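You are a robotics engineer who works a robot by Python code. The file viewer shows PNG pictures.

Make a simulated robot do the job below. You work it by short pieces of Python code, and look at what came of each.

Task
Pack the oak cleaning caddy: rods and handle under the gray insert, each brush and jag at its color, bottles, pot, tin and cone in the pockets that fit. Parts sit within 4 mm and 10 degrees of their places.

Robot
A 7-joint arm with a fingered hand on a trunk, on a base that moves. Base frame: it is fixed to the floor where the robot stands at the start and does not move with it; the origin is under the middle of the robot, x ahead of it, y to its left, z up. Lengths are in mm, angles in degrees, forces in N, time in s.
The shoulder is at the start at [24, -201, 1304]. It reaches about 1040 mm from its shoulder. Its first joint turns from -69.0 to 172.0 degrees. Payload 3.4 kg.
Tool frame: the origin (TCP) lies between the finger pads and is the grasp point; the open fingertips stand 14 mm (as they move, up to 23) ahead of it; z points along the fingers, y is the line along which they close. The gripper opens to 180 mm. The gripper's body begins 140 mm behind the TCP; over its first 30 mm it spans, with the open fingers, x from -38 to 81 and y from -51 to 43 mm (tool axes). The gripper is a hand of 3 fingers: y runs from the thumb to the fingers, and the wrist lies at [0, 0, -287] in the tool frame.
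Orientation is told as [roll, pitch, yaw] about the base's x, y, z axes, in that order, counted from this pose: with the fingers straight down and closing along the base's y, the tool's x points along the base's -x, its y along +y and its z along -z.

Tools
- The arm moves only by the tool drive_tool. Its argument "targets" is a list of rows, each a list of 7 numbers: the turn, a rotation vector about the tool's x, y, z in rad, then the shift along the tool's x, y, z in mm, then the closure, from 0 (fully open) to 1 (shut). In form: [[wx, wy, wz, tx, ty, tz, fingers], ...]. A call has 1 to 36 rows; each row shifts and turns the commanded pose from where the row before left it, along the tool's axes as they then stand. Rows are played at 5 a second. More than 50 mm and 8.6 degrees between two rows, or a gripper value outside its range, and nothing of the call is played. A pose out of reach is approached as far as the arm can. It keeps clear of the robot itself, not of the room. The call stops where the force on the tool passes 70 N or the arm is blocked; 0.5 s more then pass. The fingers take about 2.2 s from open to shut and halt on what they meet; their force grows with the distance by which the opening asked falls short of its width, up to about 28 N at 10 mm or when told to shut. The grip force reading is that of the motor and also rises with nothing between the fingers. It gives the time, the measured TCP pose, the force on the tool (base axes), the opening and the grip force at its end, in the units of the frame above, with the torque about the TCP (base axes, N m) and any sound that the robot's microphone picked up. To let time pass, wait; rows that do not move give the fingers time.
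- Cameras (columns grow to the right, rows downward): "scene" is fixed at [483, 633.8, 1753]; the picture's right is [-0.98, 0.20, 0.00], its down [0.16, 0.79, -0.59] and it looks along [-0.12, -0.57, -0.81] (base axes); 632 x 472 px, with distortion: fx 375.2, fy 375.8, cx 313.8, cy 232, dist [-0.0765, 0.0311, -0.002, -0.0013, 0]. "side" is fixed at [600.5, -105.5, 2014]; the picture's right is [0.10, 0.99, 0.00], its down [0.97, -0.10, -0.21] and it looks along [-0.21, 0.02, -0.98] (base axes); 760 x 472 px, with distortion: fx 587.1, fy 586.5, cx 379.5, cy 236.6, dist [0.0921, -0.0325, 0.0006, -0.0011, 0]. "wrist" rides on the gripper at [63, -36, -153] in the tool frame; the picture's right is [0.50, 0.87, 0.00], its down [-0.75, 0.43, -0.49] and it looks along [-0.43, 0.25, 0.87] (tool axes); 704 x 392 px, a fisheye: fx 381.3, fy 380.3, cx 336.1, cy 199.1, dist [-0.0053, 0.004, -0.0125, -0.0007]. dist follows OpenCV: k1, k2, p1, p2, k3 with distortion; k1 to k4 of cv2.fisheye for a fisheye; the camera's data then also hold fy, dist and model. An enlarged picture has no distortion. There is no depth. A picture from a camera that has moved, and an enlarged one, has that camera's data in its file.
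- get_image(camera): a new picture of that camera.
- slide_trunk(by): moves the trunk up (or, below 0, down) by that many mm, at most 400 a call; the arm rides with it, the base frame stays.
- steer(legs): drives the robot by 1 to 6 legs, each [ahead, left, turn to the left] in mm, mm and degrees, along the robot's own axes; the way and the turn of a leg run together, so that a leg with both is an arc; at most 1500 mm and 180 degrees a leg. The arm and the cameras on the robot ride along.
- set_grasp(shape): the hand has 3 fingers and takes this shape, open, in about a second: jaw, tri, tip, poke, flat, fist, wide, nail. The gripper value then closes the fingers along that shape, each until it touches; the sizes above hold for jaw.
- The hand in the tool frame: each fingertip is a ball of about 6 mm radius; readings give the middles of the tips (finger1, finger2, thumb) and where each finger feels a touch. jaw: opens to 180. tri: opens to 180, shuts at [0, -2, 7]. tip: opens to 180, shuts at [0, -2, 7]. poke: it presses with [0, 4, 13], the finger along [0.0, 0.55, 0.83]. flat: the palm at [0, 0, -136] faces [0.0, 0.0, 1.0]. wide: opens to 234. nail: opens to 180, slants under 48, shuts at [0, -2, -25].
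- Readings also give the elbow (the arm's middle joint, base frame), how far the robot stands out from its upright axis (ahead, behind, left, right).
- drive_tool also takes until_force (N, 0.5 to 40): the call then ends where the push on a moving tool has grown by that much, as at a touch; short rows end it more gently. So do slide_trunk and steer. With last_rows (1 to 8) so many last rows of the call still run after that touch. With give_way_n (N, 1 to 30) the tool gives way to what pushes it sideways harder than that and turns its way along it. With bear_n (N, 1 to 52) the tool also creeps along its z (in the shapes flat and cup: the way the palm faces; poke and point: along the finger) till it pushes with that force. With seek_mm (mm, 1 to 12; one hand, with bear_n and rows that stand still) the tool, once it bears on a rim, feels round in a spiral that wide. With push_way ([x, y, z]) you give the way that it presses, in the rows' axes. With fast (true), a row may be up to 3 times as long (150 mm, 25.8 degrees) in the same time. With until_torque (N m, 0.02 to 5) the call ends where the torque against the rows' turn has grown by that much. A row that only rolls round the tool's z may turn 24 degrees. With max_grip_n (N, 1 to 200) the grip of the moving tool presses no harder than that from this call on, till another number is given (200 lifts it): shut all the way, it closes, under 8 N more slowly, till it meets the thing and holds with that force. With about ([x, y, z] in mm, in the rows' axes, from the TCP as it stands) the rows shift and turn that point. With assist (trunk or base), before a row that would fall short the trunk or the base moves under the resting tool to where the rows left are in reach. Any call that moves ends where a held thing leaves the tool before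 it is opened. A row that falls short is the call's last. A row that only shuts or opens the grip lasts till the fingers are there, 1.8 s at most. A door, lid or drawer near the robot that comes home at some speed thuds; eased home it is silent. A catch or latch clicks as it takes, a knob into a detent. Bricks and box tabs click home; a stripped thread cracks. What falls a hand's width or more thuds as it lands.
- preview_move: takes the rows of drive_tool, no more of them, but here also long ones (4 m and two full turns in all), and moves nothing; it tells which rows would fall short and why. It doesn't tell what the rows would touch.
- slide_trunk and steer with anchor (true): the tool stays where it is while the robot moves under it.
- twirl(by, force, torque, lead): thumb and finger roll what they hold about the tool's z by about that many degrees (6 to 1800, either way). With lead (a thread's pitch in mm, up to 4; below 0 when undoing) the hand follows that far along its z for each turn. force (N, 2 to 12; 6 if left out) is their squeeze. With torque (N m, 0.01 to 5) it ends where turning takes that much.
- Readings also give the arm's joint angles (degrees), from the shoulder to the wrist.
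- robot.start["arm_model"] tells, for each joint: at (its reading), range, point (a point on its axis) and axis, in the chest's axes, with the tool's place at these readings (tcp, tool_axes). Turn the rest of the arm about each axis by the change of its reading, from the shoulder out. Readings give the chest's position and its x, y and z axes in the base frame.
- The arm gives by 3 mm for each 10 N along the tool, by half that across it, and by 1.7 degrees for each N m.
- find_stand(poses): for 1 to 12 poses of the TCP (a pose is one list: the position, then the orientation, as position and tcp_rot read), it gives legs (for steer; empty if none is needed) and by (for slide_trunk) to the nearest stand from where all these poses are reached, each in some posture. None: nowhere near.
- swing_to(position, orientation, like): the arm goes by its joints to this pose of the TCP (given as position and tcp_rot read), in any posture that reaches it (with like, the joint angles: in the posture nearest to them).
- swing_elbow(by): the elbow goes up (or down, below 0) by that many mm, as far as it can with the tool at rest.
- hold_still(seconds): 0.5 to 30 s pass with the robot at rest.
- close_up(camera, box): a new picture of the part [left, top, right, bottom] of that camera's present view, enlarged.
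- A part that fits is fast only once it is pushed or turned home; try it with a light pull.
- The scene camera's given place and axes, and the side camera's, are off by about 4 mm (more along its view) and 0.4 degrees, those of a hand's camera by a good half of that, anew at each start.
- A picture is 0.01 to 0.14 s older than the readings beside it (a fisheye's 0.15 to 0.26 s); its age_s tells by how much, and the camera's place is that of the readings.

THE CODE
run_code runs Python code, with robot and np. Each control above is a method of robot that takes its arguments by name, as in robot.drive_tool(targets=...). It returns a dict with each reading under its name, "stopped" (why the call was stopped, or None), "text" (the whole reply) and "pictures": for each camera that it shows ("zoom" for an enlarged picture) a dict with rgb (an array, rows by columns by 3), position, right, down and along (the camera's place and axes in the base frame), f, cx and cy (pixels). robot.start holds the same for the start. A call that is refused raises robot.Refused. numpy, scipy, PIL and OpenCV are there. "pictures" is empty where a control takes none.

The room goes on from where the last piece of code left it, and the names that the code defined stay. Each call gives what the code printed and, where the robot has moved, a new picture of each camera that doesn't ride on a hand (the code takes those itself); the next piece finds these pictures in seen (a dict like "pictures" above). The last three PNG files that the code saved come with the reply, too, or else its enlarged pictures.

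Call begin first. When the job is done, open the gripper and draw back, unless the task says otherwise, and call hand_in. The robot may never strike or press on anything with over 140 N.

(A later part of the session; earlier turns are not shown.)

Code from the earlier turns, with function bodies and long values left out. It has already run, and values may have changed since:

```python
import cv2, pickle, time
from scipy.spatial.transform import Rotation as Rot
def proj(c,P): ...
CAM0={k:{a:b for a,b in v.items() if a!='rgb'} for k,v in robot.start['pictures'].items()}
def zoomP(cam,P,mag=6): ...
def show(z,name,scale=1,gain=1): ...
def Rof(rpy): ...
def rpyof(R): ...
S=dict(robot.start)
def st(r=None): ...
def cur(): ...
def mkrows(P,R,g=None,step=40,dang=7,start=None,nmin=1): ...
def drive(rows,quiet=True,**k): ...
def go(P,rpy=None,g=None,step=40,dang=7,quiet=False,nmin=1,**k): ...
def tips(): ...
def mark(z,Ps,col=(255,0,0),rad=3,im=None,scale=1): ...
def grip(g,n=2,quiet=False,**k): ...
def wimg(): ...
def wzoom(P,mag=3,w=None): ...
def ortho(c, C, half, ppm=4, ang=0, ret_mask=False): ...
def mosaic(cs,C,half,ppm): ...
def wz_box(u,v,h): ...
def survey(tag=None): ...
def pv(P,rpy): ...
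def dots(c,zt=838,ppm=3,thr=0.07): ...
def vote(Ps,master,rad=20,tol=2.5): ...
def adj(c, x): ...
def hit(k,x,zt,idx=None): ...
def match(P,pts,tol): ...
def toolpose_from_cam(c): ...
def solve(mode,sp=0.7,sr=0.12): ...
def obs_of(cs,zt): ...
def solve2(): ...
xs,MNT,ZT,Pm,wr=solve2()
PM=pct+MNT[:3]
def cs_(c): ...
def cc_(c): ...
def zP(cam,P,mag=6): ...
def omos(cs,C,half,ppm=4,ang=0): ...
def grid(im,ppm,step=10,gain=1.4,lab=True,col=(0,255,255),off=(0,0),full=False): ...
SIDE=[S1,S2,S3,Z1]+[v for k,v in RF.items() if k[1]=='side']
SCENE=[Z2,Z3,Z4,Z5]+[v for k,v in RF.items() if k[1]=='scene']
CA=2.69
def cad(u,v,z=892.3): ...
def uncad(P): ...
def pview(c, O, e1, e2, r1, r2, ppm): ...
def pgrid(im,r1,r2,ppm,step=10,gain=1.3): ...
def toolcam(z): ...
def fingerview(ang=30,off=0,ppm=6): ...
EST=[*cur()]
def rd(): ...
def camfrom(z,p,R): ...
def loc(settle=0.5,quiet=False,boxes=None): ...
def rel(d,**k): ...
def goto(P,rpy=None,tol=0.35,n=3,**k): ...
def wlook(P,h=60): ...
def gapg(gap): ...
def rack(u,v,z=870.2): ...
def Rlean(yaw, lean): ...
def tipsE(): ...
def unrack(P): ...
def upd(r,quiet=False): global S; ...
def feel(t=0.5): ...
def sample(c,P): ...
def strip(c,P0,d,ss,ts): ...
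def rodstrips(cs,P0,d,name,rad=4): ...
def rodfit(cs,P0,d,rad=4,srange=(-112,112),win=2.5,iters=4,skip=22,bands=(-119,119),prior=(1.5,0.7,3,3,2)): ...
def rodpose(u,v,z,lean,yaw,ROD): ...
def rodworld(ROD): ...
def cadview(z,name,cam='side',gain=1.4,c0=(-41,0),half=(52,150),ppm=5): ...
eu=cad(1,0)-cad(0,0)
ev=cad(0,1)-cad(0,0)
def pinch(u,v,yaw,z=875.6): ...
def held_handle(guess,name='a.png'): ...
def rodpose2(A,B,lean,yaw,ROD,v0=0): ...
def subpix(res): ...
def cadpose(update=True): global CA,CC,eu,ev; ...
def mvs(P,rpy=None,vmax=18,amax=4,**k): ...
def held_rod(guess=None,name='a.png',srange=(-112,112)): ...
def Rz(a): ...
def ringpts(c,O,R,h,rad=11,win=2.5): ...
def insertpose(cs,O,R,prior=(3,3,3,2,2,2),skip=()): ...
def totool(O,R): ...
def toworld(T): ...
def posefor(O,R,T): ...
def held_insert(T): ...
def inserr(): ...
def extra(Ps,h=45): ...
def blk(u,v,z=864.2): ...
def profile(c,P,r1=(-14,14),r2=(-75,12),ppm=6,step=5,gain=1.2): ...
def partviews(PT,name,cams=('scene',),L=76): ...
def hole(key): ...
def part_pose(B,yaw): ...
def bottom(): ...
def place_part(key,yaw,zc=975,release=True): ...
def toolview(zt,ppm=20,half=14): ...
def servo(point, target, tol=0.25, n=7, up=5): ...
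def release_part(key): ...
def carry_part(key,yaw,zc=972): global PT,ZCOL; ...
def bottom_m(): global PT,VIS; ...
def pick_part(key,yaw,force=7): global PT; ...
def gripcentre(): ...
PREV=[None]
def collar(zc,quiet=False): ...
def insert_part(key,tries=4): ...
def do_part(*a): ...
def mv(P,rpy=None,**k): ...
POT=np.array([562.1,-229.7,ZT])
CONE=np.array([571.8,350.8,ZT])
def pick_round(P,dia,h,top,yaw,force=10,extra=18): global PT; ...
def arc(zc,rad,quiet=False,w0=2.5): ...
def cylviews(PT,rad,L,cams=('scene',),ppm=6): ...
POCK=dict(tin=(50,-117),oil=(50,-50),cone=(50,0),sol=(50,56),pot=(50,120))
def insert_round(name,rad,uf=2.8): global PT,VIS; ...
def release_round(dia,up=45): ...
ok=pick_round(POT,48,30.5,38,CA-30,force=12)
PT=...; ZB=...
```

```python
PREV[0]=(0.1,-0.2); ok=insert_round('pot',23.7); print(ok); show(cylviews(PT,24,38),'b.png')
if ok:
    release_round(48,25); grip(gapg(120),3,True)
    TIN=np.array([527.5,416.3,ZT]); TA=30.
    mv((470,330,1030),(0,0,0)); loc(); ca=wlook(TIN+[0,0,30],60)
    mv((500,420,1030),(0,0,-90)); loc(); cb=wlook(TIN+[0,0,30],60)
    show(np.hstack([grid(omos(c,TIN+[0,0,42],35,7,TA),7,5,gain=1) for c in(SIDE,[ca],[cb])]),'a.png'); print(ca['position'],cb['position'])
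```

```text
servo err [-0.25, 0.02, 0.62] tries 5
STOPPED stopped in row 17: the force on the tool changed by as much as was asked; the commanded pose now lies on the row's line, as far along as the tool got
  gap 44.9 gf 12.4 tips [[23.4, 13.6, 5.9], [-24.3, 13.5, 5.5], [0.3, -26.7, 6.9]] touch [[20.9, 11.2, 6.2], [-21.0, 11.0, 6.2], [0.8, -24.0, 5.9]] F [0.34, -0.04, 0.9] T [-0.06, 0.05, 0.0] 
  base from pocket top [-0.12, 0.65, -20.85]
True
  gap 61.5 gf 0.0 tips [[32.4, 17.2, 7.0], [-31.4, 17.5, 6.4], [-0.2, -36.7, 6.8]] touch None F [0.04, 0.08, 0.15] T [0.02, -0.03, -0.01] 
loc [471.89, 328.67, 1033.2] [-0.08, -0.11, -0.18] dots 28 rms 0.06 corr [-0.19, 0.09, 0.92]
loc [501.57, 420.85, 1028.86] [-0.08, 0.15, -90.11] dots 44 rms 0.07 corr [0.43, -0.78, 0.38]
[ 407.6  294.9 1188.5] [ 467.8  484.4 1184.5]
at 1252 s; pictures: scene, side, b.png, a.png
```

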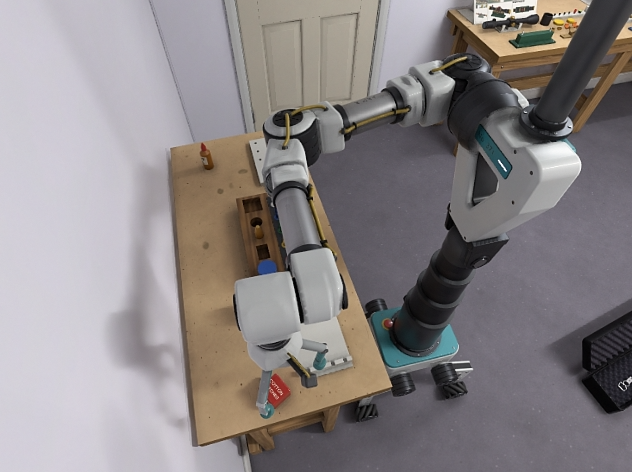

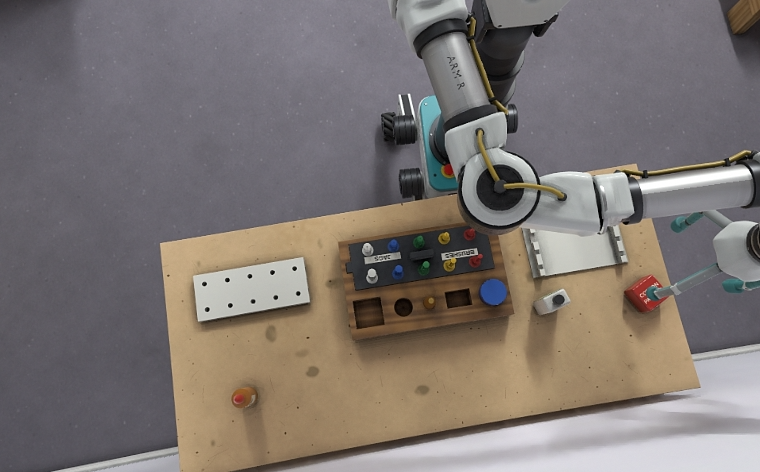

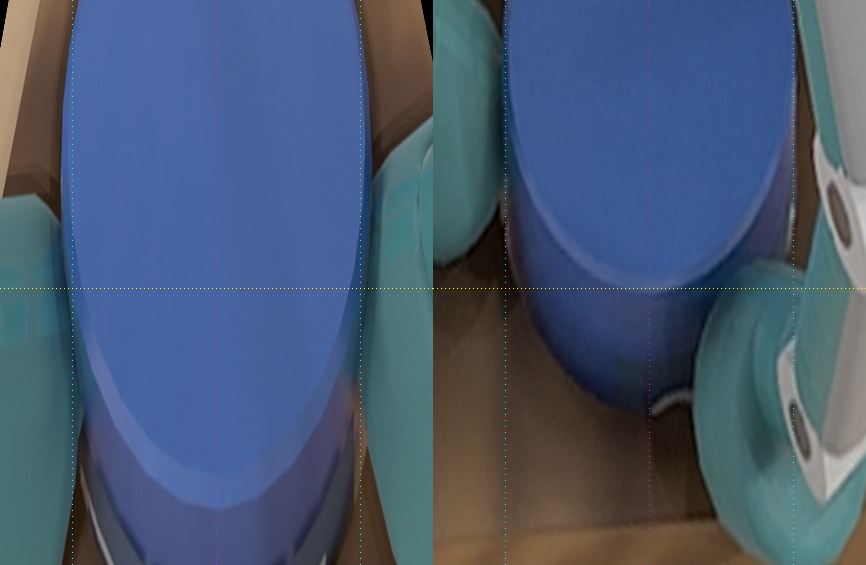

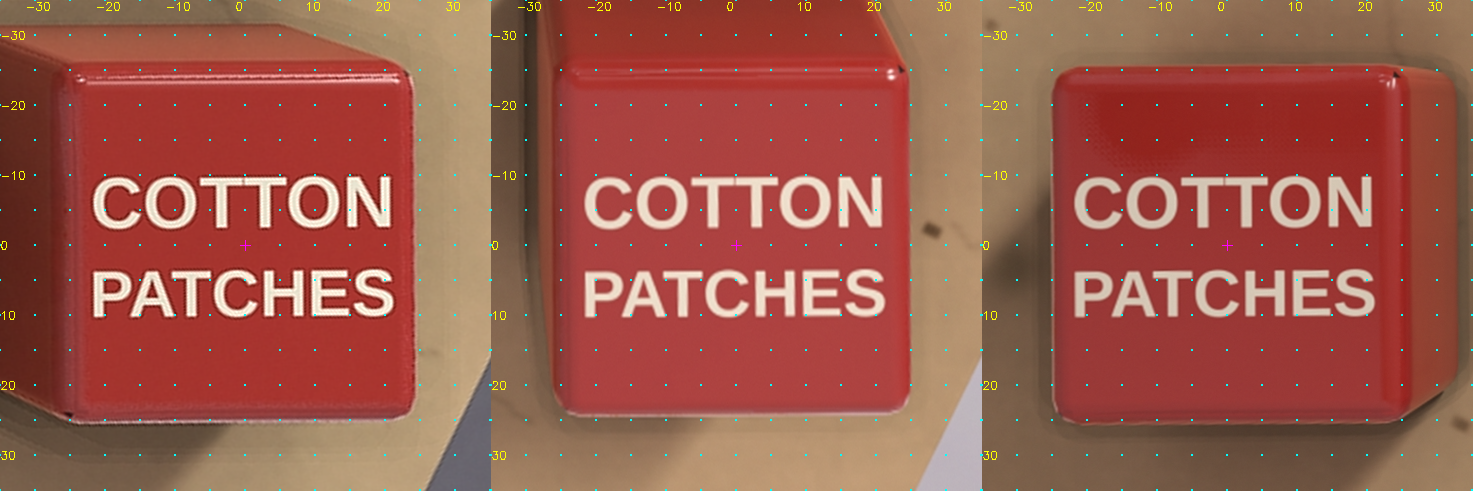

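```python
TA=30.2; TIN=TIN+Rz(30)@np.array([0,-0.2,0]); TINREF=ortho(cb,TIN+[0,0,42],(14,24),7,TA)
yaw=TA+90; Rg=Rof((0,0,yaw)); Pg=TIN+[0,0,34+6.8]+Rg[:,1]*2.5
grip(gapg(78),3,True)
mv((500,400,1000),(0,0,10)); mv(Pg+[0,0,80],(0,0,yaw)); print(S['joint angles']); mv(Pg+[0,0,30],step=20); loc()
r=mv(Pg+[0,0,2],Rg,step=5,until_force=2.5); loc(quiet=True); servo(lambda:EST[0],Pg,tol=0.6,n=3,up=3)
grip(gapg(62),3,True,max_grip_n=9); feel(); grip(gapg(55),3,True); feel(); grip(1.0,5,True); feel(1); feel(2); loc(0)
def tinview(O,R,c): 
    im=pview(c,O,R[:,1],R[:,0],(-40,40),(-40,40),7); return im
def tinpose(O,R):
    c=wlook(O,90); best=None
    for da in np.arange(-12,12.1,0.5):
        Rr=R@Rz(da); im=cv2.cvtColor(pview(c,O,Rr[:,1],Rr[:,0],(-36,36),(-26,26),7),cv2.COLOR_RGB2GRAY)
        i,j,q=subpix(cv2.matchTemplate(im,cv2.cvtColor(TINREF,cv2.COLOR_RGB2GRAY),cv2.TM_CCOEFF_NORMED))
        if best is None or q>best[0]: best=(q,da,O+Rr[:,0]*(i/7-12)+Rr[:,1]*(j/7-12),Rr)
    print('  tin match %.2f da %.1f'%best[:2],'shift',(best[2]-O).round(2).tolist()); return best[2],best[3],c
def boxdraw(c,O,R,hx,hy,hz):
    im=c['rgb'].copy(); V=np.array([[a,b,z] for z in(0,-hz) for a,b in((-hx,-hy),(-hx,hy),(hx,hy),(hx,-hy))]); uv=proj(c,O+V@R.T)
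    for a,b in[(0,1),(1,2),(2,3),(3,0),(4,5),(5,6),(6,7),(7,4),(0,4),(1,5),(2,6),(3,7)]: cv2.line(im,tuple((uv[a]*16).astype(int).tolist()),tuple((uv[b]*16).astype(int).tolist()),(0,255,255),1,cv2.LINE_AA,4)
    return im
O,R,c=tinpose(TIN+[0,0,42],Rz(TA)); TT=totool(O,R); show(boxdraw(c,O,R,25,25,42),'a.png')
```

```text
[85.9, -5.3, -91.1, 81.3, 85.1, -89.0, -123.4]
loc [524.52, 413.41, 920.15] [0.04, 0.25, 120.08] dots 13 rms 0.05 corr [-1.16, 0.17, 0.57]
  servo err [0.25, -0.39, -0.12] tries 2
  gap 60.8 gf 0.0 tips [[32.2, 20.1, 8.6], [-32.3, 19.0, 7.5], [-0.2, -36.8, 7.6]] touch None F [0.08, -0.21, -0.17] T [0.03, 0.0, 0.01] 
  gap 57.3 gf 0.0 tips [[31.5, 16.8, 6.1], [-30.9, 17.4, 6.9], [-0.5, -33.7, 6.9]] touch [[26.0, 16.6, 7.3], [-26.2, 16.7, 7.1], None] F [0.2, 0.06, 0.08] T [0.0, -0.04, 0.0] 
  gap 50.2 gf 8.8 tips [[29.9, 17.2, 7.1], [-30.9, 16.9, 7.2], [-0.1, -25.0, 6.1]] touch [[26.4, 16.7, 7.4], [-25.3, 16.9, 7.1], [-0.4, -19.8, 6.4]] F [0.11, 0.03, -0.02] T [-0.04, 0.03, -0.03] 
  gap 50.3 gf 8.8 tips [[29.9, 17.2, 7.1], [-30.9, 16.9, 7.2], [-0.1, -25.0, 6.1]] touch [[26.2, 17.4, 7.2], [-25.9, 16.5, 7.0], [0.2, -19.3, 5.5]] F [-0.04, 0.06, 0.31] T [0.01, 0.01, -0.05] 
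loc [525.67, 414.49, 889.97] [-0.18, -0.22, 120.07] dots 13 rms 0.03 corr [-0.45, -0.57, 0.42]
  tin match 0.94 da 0.0 shift [-7.65, -4.45, 0.0]
at 1277 s; pictures: scene, side, a.png
```

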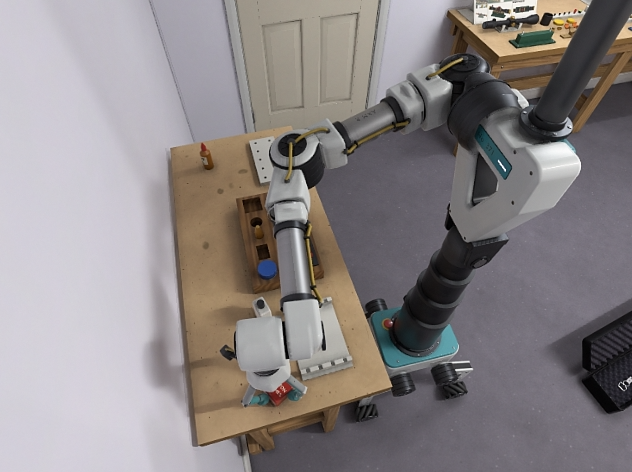

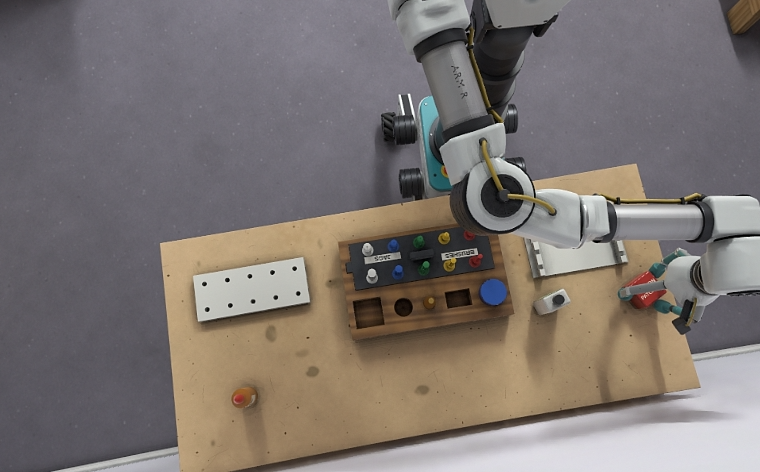

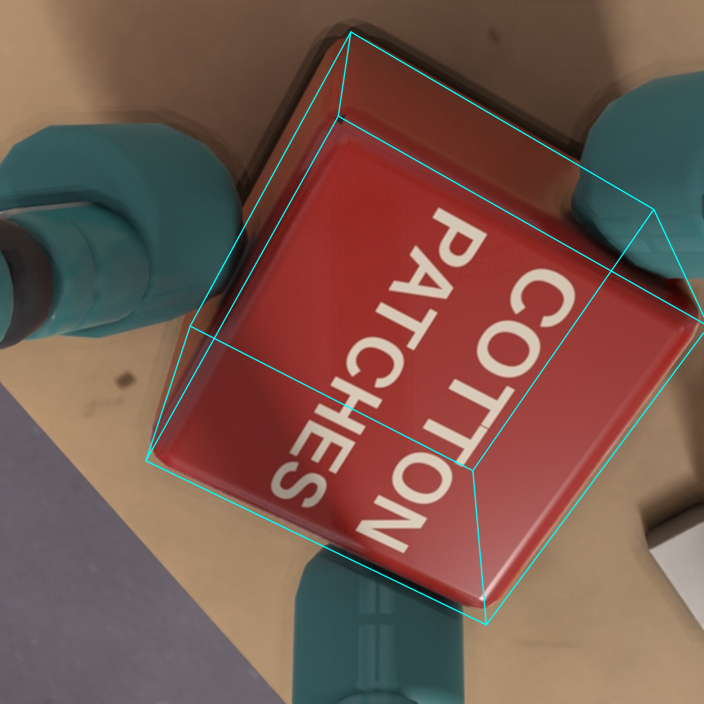

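```python
r=robot.hold_still(seconds=0.5)
print(r['text'])
```

```text
t: 1277.3
position: [526.8, 415.4, 889.4]
tcp_rot: [-0.2, -0.2, 120.1]
force: [1.5, 0.6, 0.0]
mean force: [-0.2, 0.48, 0.03]
torque: [-0.03, 0.01, 0.04]
finger_gap: 50.0
grip_force: 8.8
shape: jaw
fingertips: [[29.9, 17.2, 7.1], [-30.9, 16.9, 7.2], [-0.1, -25.0, 6.1]]
touch: [[25.9, 17.3, 7.2], [-25.7, 17.0, 6.8], [-0.1, -19.9, 6.8]]
joint angles: [79.2, -6.0, -95.4, 78.2, 79.3, -83.4, -124.8]
elbow: [397.4, 70.8, 1224.6]
trunk travel left (down, up): [-408.0, 134.0]
robot x, y, heading: [-2.5, 201.1, 0.1]
stands out: [614.0, 269.0, 266.0, 267.0]
chest position: [8.3, 199.4, 1302.0]
chest axes: [[0.9999, 0.0001, -0.0158], [-0.0001, 1.0, 0.0008], [0.0158, -0.0008, 0.9999]]
at 1277 s; pictures: scene, side
```

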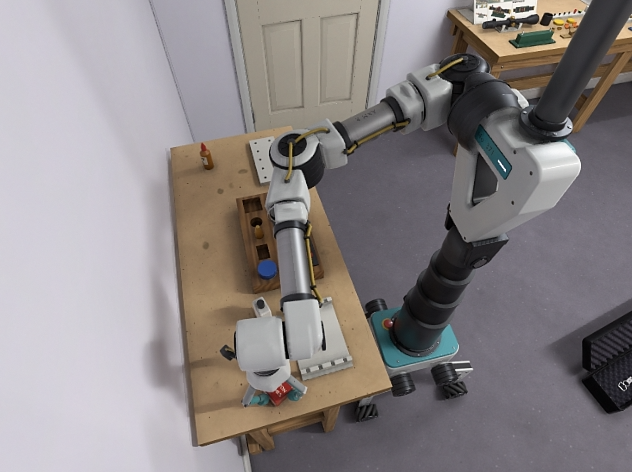

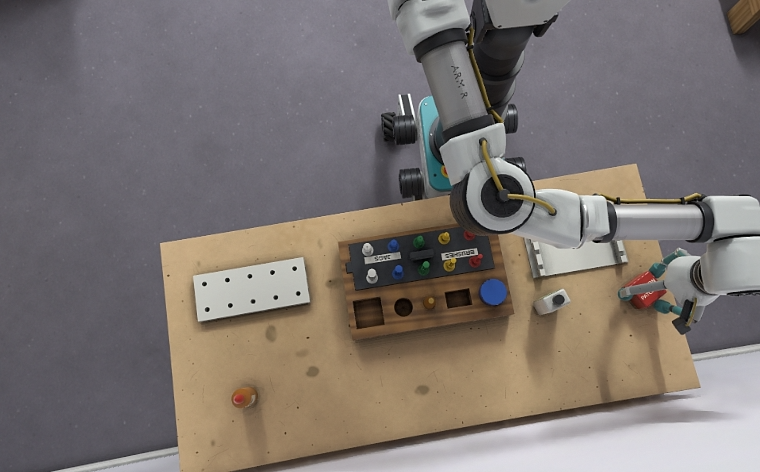

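```python
print(TT)
rel((0,0,5),step=1.5); feel(1.5); loc(0,True)
O,R=toworld(TT); print(O.round(2),EST[0].round(2))
O2,R2,c=tinpose(O,R); 
feel(3)
show(boxdraw(c,O2,R2,25,25,42),'a.png',1.6)
```

```text
(array([-0.4,  6.4, -1.3]), array([[-0., -1., -0.],
       [-1.,  0., -0.],
       [ 0.,  0., -1.]]))
  gap 49.9 gf 9.1 tips [[29.9, 17.2, 7.1], [-30.9, 16.9, 7.2], [-0.1, -25.0, 6.1]] touch [[26.3, 16.6, 6.0], [-26.3, 17.4, 7.4], [-0.7, -19.9, 6.4]] F [0.19, 0.06, -0.48] T [-0.02, 0.0, 0.0] 
[520.6 412.6 895.8] [526.4 415.4 894.6]
  tin match 0.93 da 0.0 shift [0.09, -0.04, 0.0]
  gap 49.4 gf 9.1 tips [[29.9, 17.2, 7.1], [-30.9, 16.9, 7.2], [-0.1, -25.0, 6.1]] touch [[25.5, 17.3, 7.3], [-25.9, 16.8, 6.8], [-0.4, -19.9, 5.8]] F [0.04, -0.16, -0.36] T [0.01, 0.03, 0.01]
at 1283 s; pictures: scene, side, a.png
```

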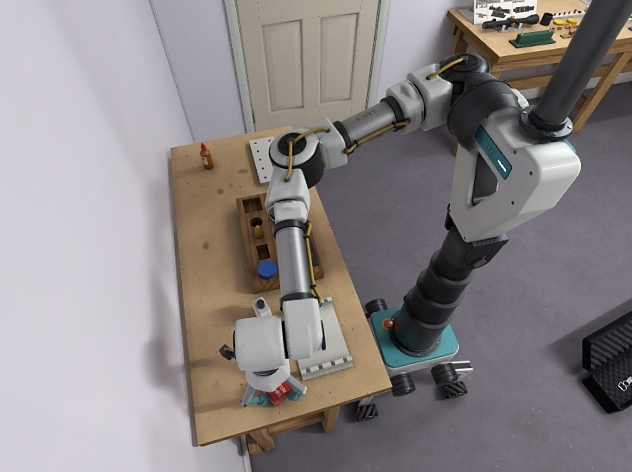

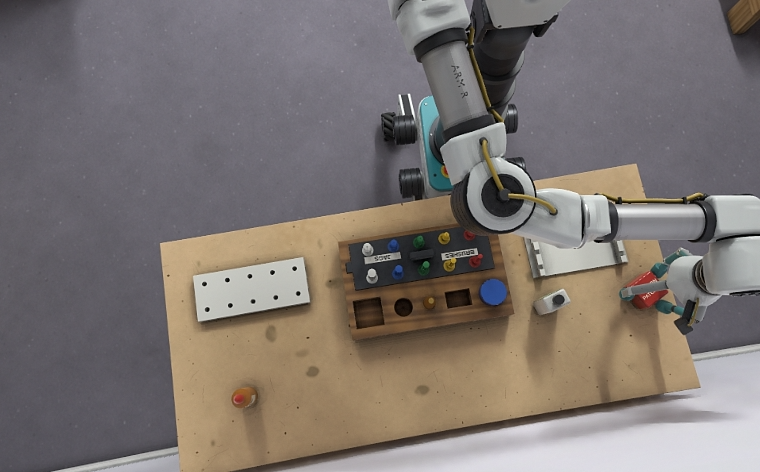

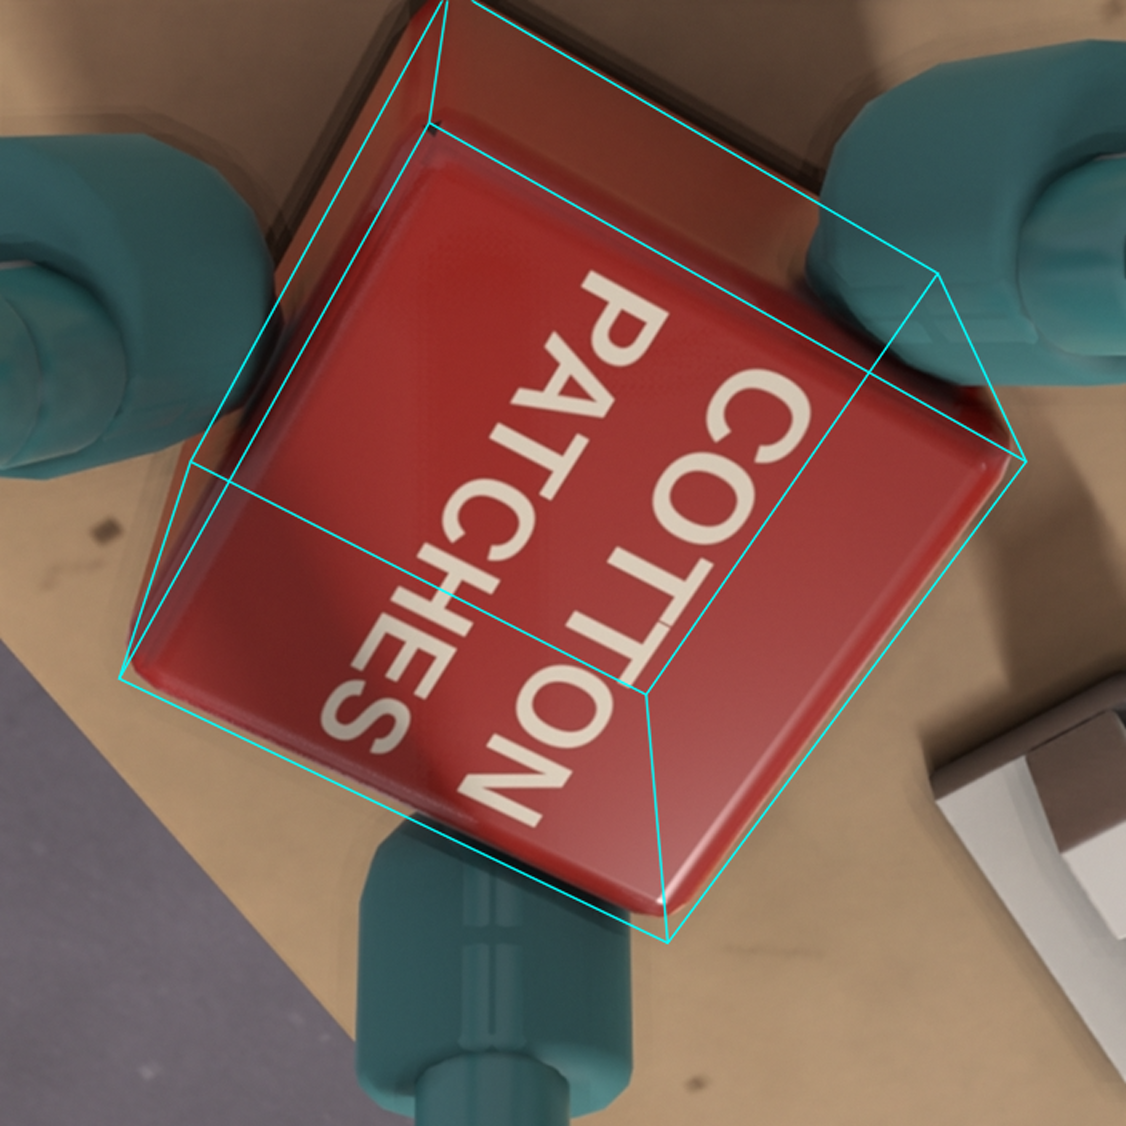

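```python
TT=totool(O2,R2)
mvs(EST[0]+[0,0,135],vmax=14); feel(0.5)
H=cad(*POCK['tin']); print(H)
Pt,Rt=posefor(H+[0,0,42+90],Rz(CA),TT); print(Pt,rpyof(Rt))
mvs((EST[0]+Pt)/2,(0,0,106),vmax=18); mvs(Pt,Rt,vmax=18); feel(0.5); loc(quiet=True)
Pt,Rt=posefor(H+[0,0,42+14],Rz(CA),TT)
r=mv(Pt,Rt,step=5,until_force=2.8); print(r['stopped']); loc()
O,R=toworld(TT); O2,R2,c=tinpose(O,R); print(uncad(O2), rpyof(EST[1]))
show(boxdraw(c,O2,R2,25,25,42),'a.png',1.4)
```

```text
gap 49.4 gf 9.0 tips [[29.9, 17.2, 7.1], [-30.9, 16.9, 7.2], [-0.1, -25.0, 6.1]] touch [[25.8, 17.1, 6.6], [-26.3, 16.5, 6.6], [0.4, -19.4, 5.2]] F [-0.12, -0.09, -0.12] T [-0.04, 0.02, -0.01] 
[ 511.5 -118.3  892.3]
[ 517.9 -118.4 1023.1] [-0.2 -0.2 92.9]
  gap 50.0 gf 8.9 tips [[30.1, 15.6, 6.7], [-29.3, 16.1, 7.6], [0.2, -24.0, 5.8]] touch [[26.1, 15.7, 6.4], [-25.6, 15.6, 7.4], [0.1, -19.0, 5.0]] F [0.37, 0.22, -0.13] T [0.0, -0.01, 0.01] 
None
loc [518.01, -117.93, 946.53] [-0.44, -0.21, 92.88] dots 26 rms 0.05 corr [-0.47, -0.12, -0.64]
  tin match 0.95 da -0.5 shift [0.58, -0.79, 0.0]
[  50.7 -117.4  947.8] [-0.4 -0.2 92.9]
at 1303 s; pictures: scene, side, a.png
```

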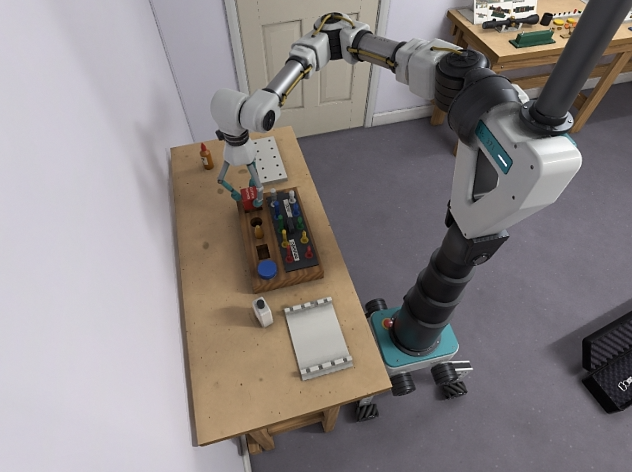

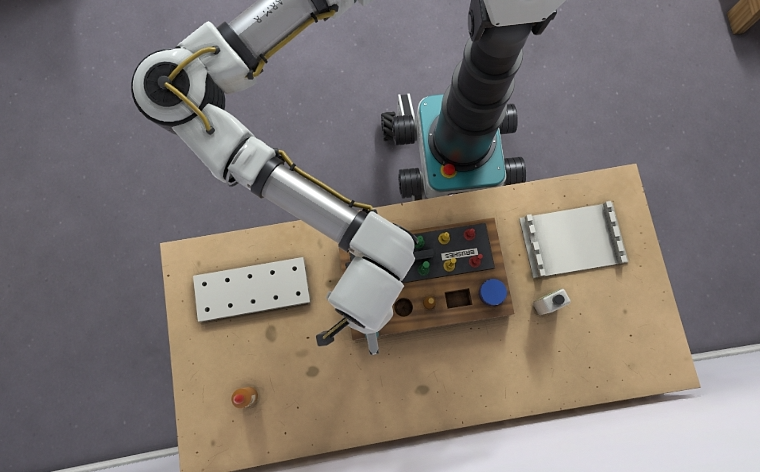

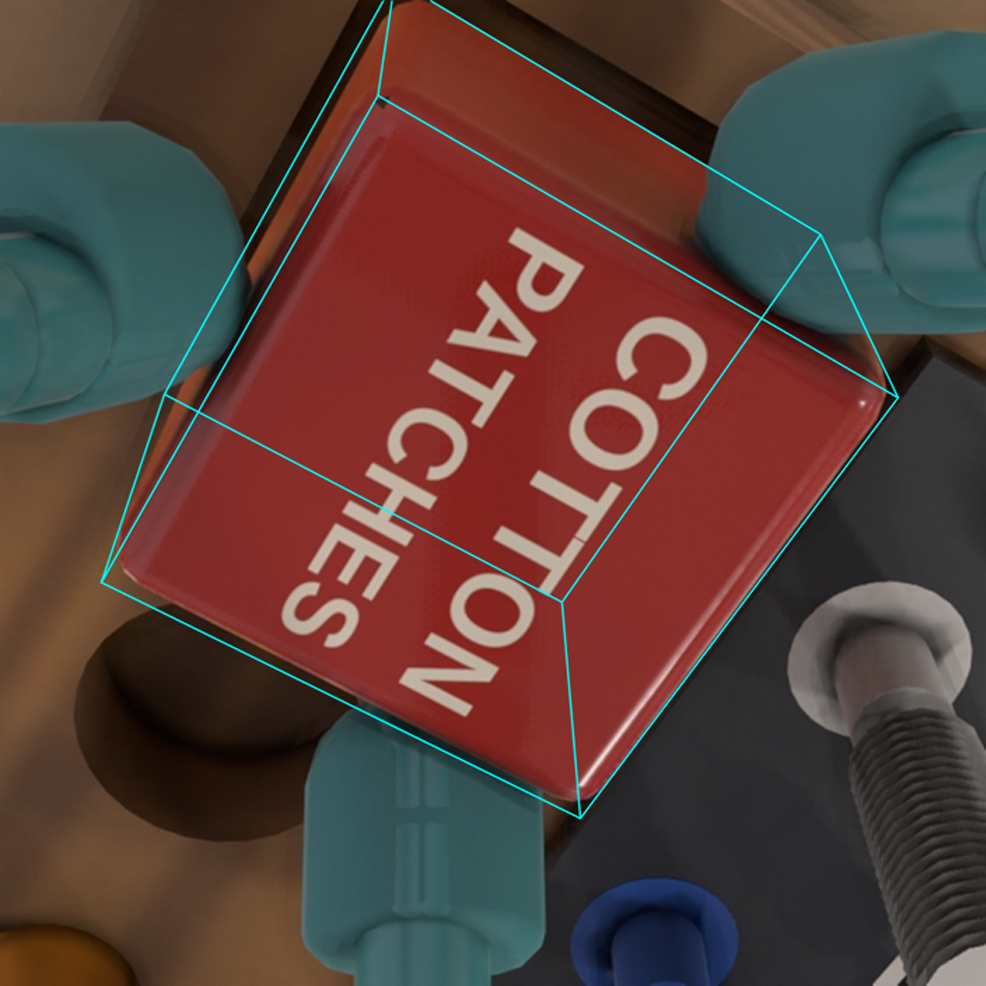

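```python
TT=totool(O2,R2)
Pt,Rt=posefor(H+[0,0,42+4],Rz(CA),TT); 
mv(Pt,Rt,step=3,until_force=2.8); loc(quiet=True)
def tinbase():
    global TT,cc
    O,R=toworld(TT); O2,R2,cc=tinpose(O,R); TT=totool(O2,R2); return O2-R2[:,2]*42
e=servo(tinbase,H+[0,0,2.5],tol=0.4,n=5,up=4)
O,R=toworld(TT); print(uncad(O),Rot.from_matrix(R).as_euler('xyz',degrees=True))
show(boxdraw(cc,O,R,25,25,42),'a.png',1.2)
r=rel((0,0,-25),step=1.5,until_force=2.8); print(r['stopped']); feel(); loc(0,True); b=tinbase(); print('base',uncad(b),(b-H).round(2))
O,R=toworld(TT); show(boxdraw(cc,O,R,25,25,42),'b.png',1.2)
```

```text
tin match 0.95 da 0.0 shift [0.19, 0.0, 0.0]
  tin match 0.95 da 0.0 shift [-0.05, 0.02, -0.0]
  tin match 0.96 da 0.0 shift [0.0, -0.0, 0.0]
  servo err [-0.21, -0.05, 0.26] tries 1
[  49.7 -116.7  937.1] [-0.4 -0.1  2.5]
STOPPED stopped in row 5: the force on the tool changed by as much as was asked; the commanded pose now lies on the row's line, as far along as the tool got
stopped in row 5: the force on the tool changed by as much as was asked; the commanded pose now lies on the row's line, as far along as the tool got
  gap 49.4 gf 8.8 tips [[30.1, 15.6, 6.7], [-29.3, 16.1, 7.6], [0.1, -25.2, 5.3]] touch [[25.7, 15.8, 6.6], [-26.2, 16.2, 6.8], [-0.3, -19.7, 6.0]] F [0.39, -0.23, 0.23] T [0.02, 0.04, -0.01] 
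  tin match 0.93 da 0.0 shift [0.21, -0.06, 0.0]
base [  50.7 -117.1  893. ] [ 0.8 -0.1  0.7]
at 1308 s; pictures: scene, side, a.png, b.png
```

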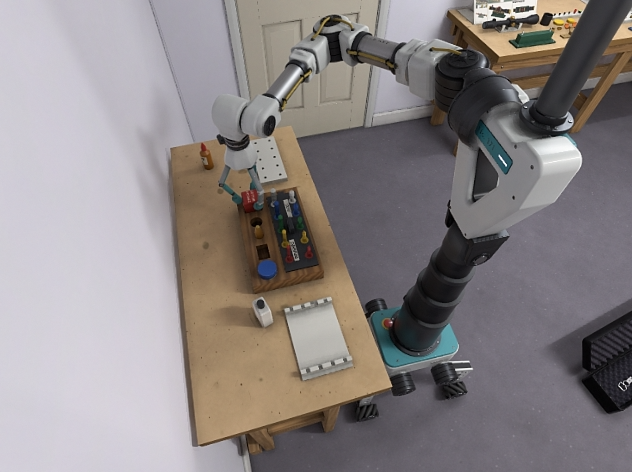

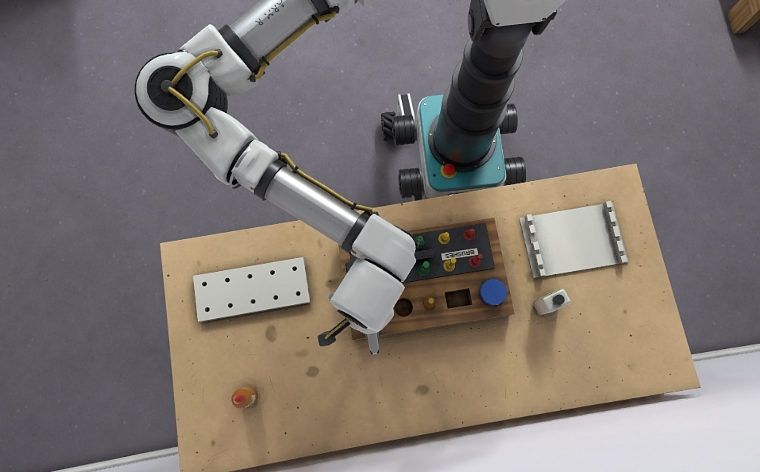

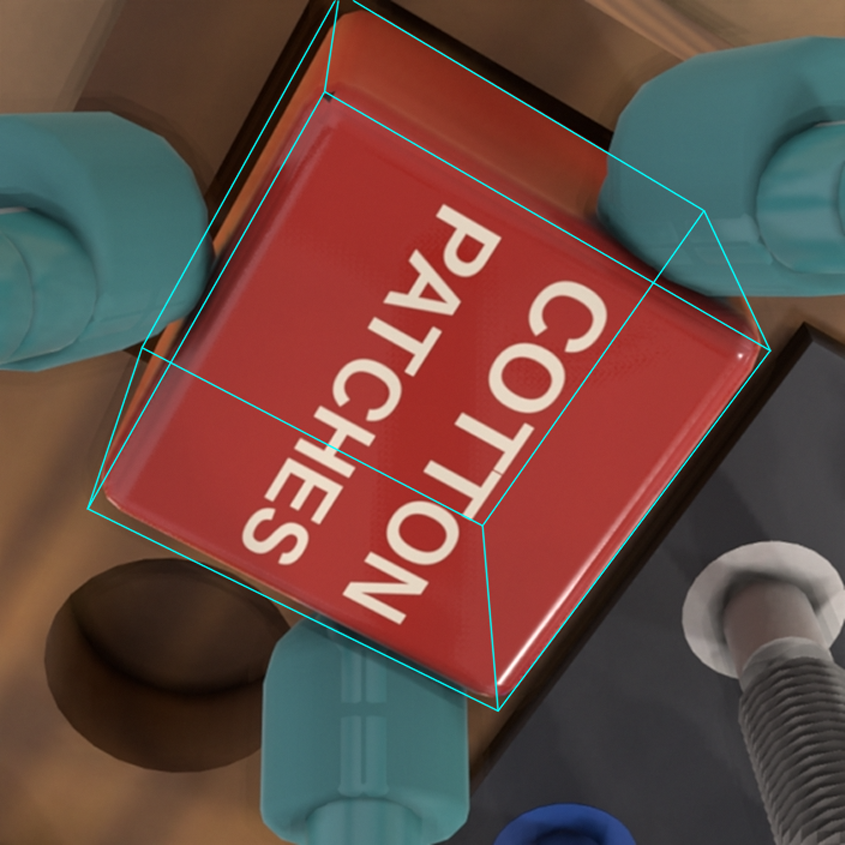

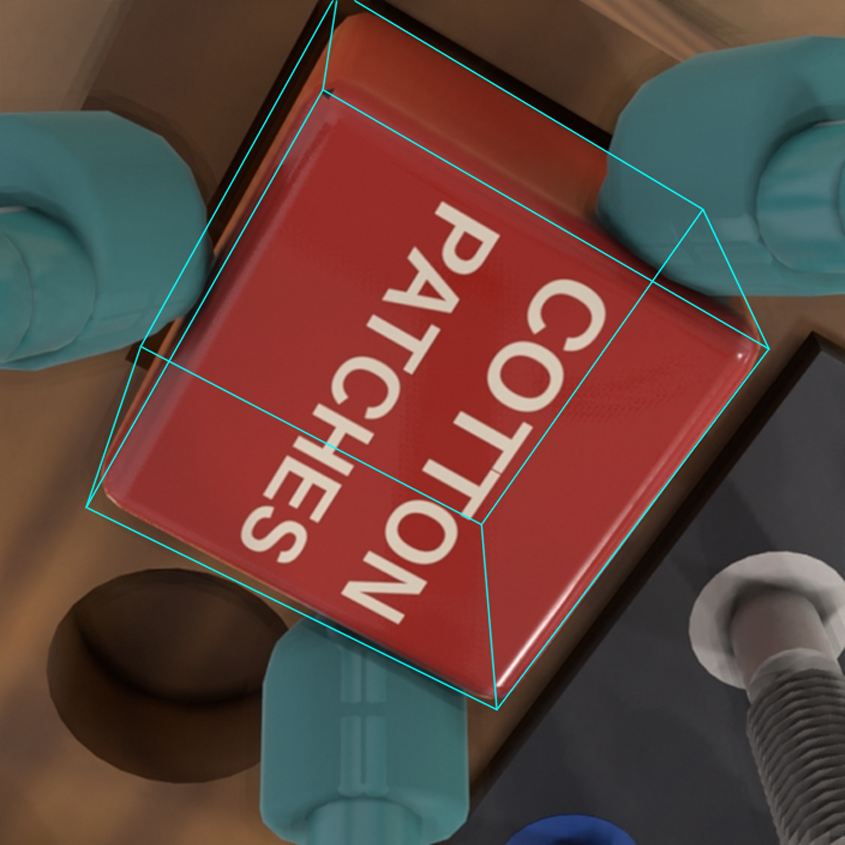

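```python
c=wlook(H,110)
im=pview(c,H,ev,eu,(-40,40),(-40,40),12).copy()
def rect(im,hx,hy,col,cx=0,cy=0,ppm=12,hf=40):
    cv2.rectangle(im,(int((hf+cx-hx)*ppm),int((hf+cy-hy)*ppm)),(int((hf+cx+hx)*ppm),int((hf+cy+hy)*ppm)),col,1)
im=np.clip(im.astype(float)*1.6,0,255).astype(np.uint8)
rect(im,27,27,(0,255,0)); rect(im,25,25,(0,255,255))
show(im,'a.png',1)
z=zP(SCENE,H+[0,0,15],6) if False else None
```

```text
at 1308 s; pictures: a.png
```

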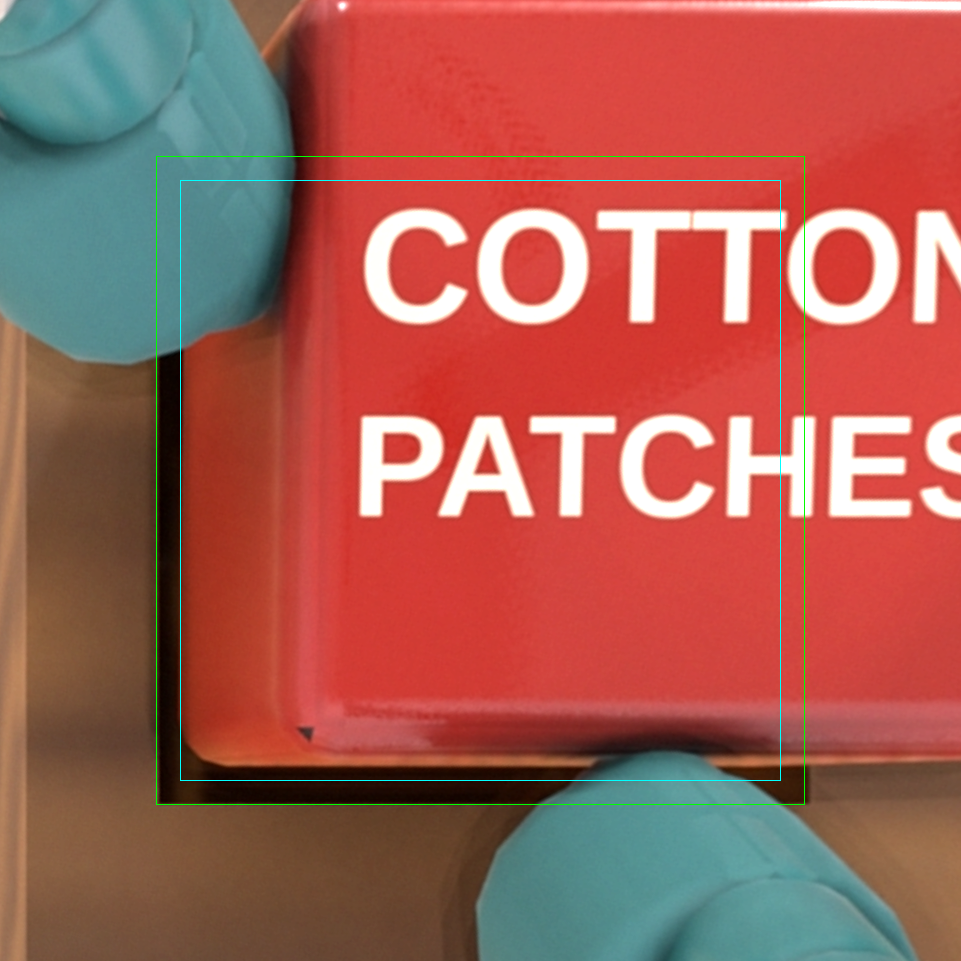

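```python
def rimview(name):
    c=wlook(H,110); im=pview(c,H,ev,eu,(-40,40),(-40,40),12).copy(); im=np.clip(im.astype(float)*1.6,0,255).astype(np.uint8)
    rect(im,27,27,(0,255,0)); rect(im,25,25,(0,255,255)); show(im,name,0.8)
rel((0,0,3),step=2); loc(quiet=True)
e=servo(tinbase,H+eu*1.7+ev*0.2+[0,0,2.0],tol=0.35,n=5,up=4); rimview('a.png')
r=rel((0,0,-25),step=1.5,until_force=2.8); print(r['stopped']); feel(); loc(0,True); b=tinbase(); print('base',uncad(b),(b-H).round(2))
rimview('b.png')
```

```text
tin match 0.95 da 0.0 shift [-0.06, -0.02, 0.0]
  tin match 0.95 da 0.0 shift [-0.03, 0.0, -0.0]
  tin match 0.95 da 0.0 shift [-0.1, 0.02, -0.0]
  tin match 0.96 da 0.0 shift [-0.14, 0.03, -0.0]
  tin match 0.96 da 0.0 shift [0.0, 0.01, -0.0]
  servo err [0.22, -0.14, 0.19] tries 3
STOPPED stopped in row 17: the force on the tool changed by as much as was asked; the commanded pose now lies on the row's line, as far along as the tool got
stopped in row 17: the force on the tool changed by as much as was asked; the commanded pose now lies on the row's line, as far along as the tool got
  gap 50.0 gf 8.9 tips [[30.1, 15.6, 6.7], [-30.5, 15.8, 7.6], [0.1, -25.2, 5.3]] touch [[25.8, 15.6, 6.7], [-25.7, 15.5, 7.1], [-0.1, -19.8, 5.8]] F [-0.73, 0.03, 1.3] T [0.01, 0.01, 0.0] 
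  tin match 0.98 da 0.5 shift [-0.55, 0.2, -0.0]
base [  51.1 -117.1  873.9] [  1.1  -0.  -18.4]
at 1319 s; pictures: scene, side, a.png, b.png
```

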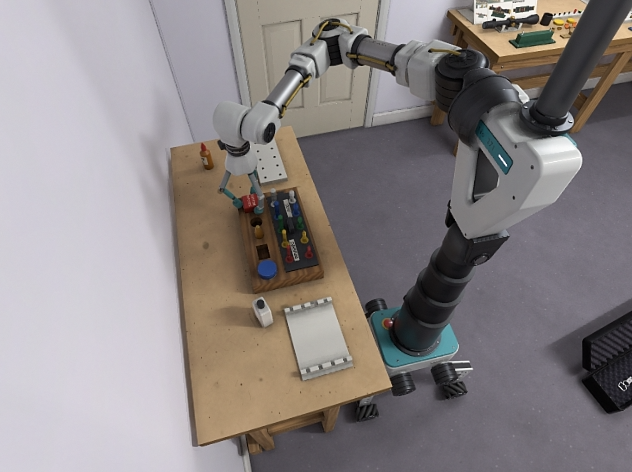

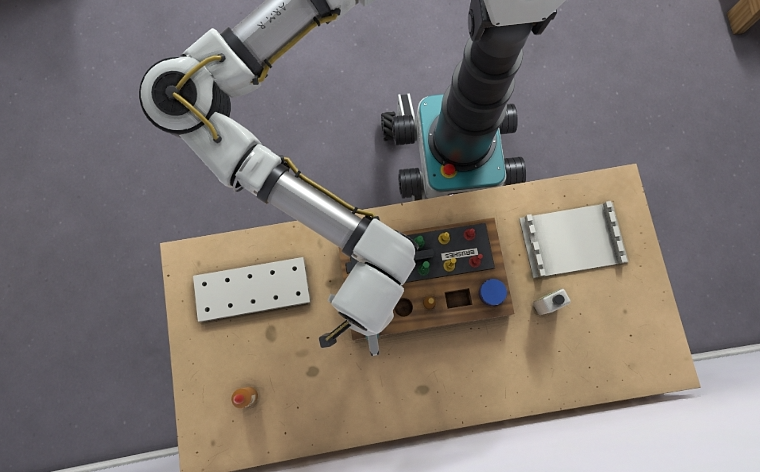

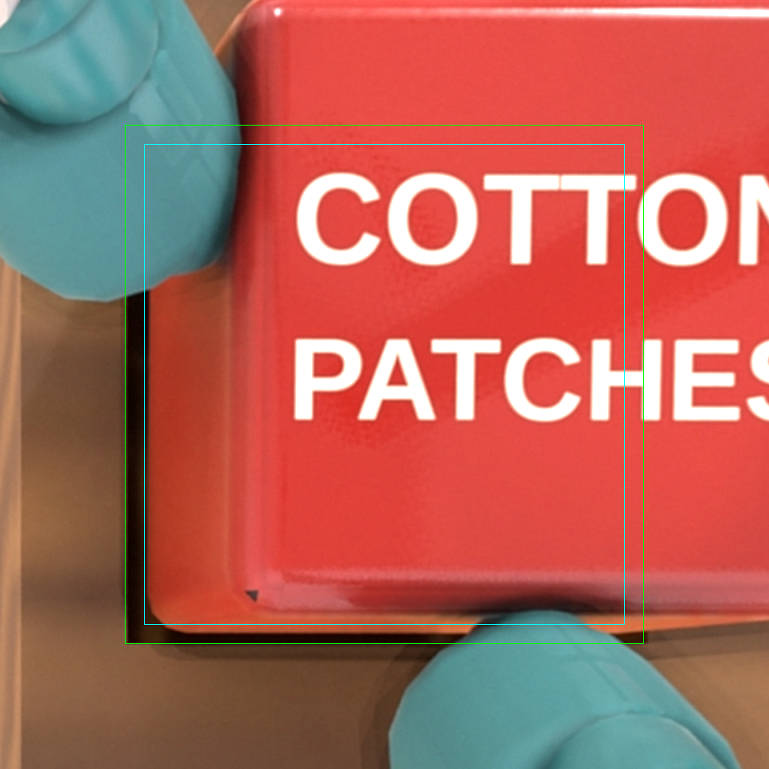

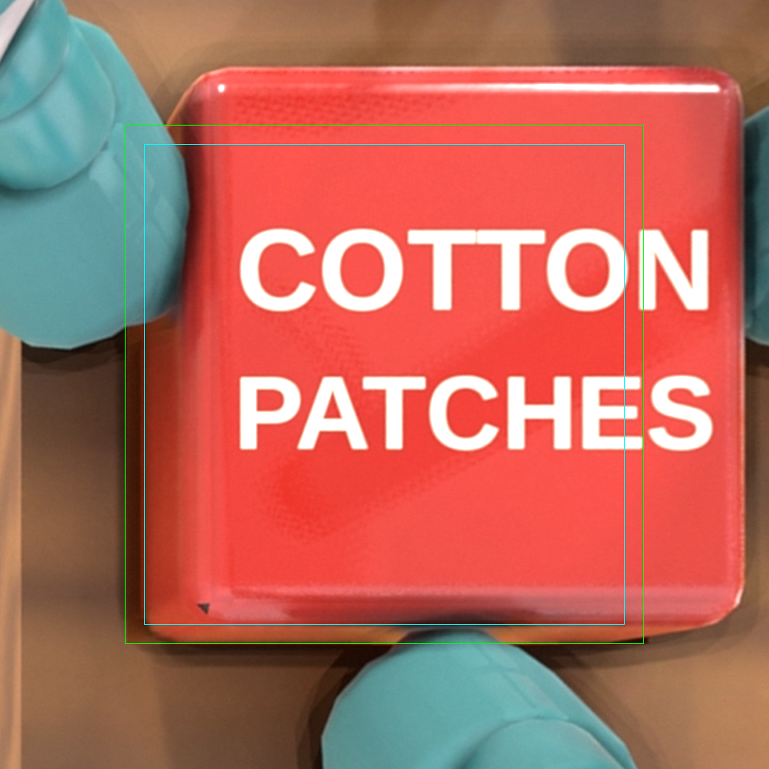

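```python
grip(gapg(62),3,True); feel(0.5); grip(gapg(72),2,True); feel(0.5)
loc(0,True); O,R=toworld(TT); O2,R2,c=tinpose(O,R); print('tin top',uncad(O2),Rot.from_matrix(R2).as_euler('xyz',degrees=True))
rel((0,0,45),step=8); rel((0,0,1040-EST[0][2]),step=30); loc()
c=wlook(H,110); show(c,'a.png',1)
print(robot.start['arm_model'])
```

```text
gap 62.9 gf 0.2 tips [[33.0, 19.8, 6.3], [-32.9, 18.5, 6.5], [0.3, -36.6, 6.4]] touch None F [0.07, 0.27, -0.45] T [0.0, 0.01, -0.01] 
  gap 72.0 gf 0.1 tips [[35.7, 20.2, 6.6], [-36.7, 21.6, 7.5], [-0.2, -42.1, 7.3]] touch None F [-0.22, 0.11, 0.25] T [0.01, -0.03, -0.01] 
  tin match 0.98 da 0.0 shift [-0.49, 0.45, -0.0]
tin top [  50.8 -117.1  915.5] [-0.4 -0.1  3. ]
loc [517.73, -118.26, 1040.41] [-0.24, 0.18, 92.91] dots 28 rms 0.08 corr [0.27, -0.02, 0.81]
{'at': [66.85, 102.59, -59.87, 123.6, 97.65, -92.98, -67.51], 'range': [[-66.0, 170.0], [-23.0, 147.0], [-147.0, 147.0], [2.0, 144.0], [-164.0, 164.0], [-115.0, 115.0], [-172.0, 172.0]], 'point': [[18.6, -117.8, 1.3], [18.6, -192.7, 1.8], [-4.5, -305.3, 12.4], [-27.3, -574.1, 41.3], [89.4, -559.9, 52.8], [337.5, -528.6, 68.2], [338.2, -529.3, 13.2]], 'axis': [[-0.0001, -1.0, 0.0063], [-0.3922, -0.0058, -0.9198], [-0.2005, -0.9754, 0.0916], [-0.1115, 0.1156, 0.987], [0.9217, 0.3834, 0.0592], [0.3831, -0.9235, 0.0166], [0.013, -0.0126, -0.9998]], 'slides': [False, False, False, False, False, False, False], 'tcp': [341.2, -532.2, -219.0], 'tool_axes': [[-0.9999, -0.0009, -0.013], [-0.0007, 0.9999, -0.0126], [0.013, -0.0126, -0.9998]]}
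at 1326 s; pictures: scene, side, a.png
```

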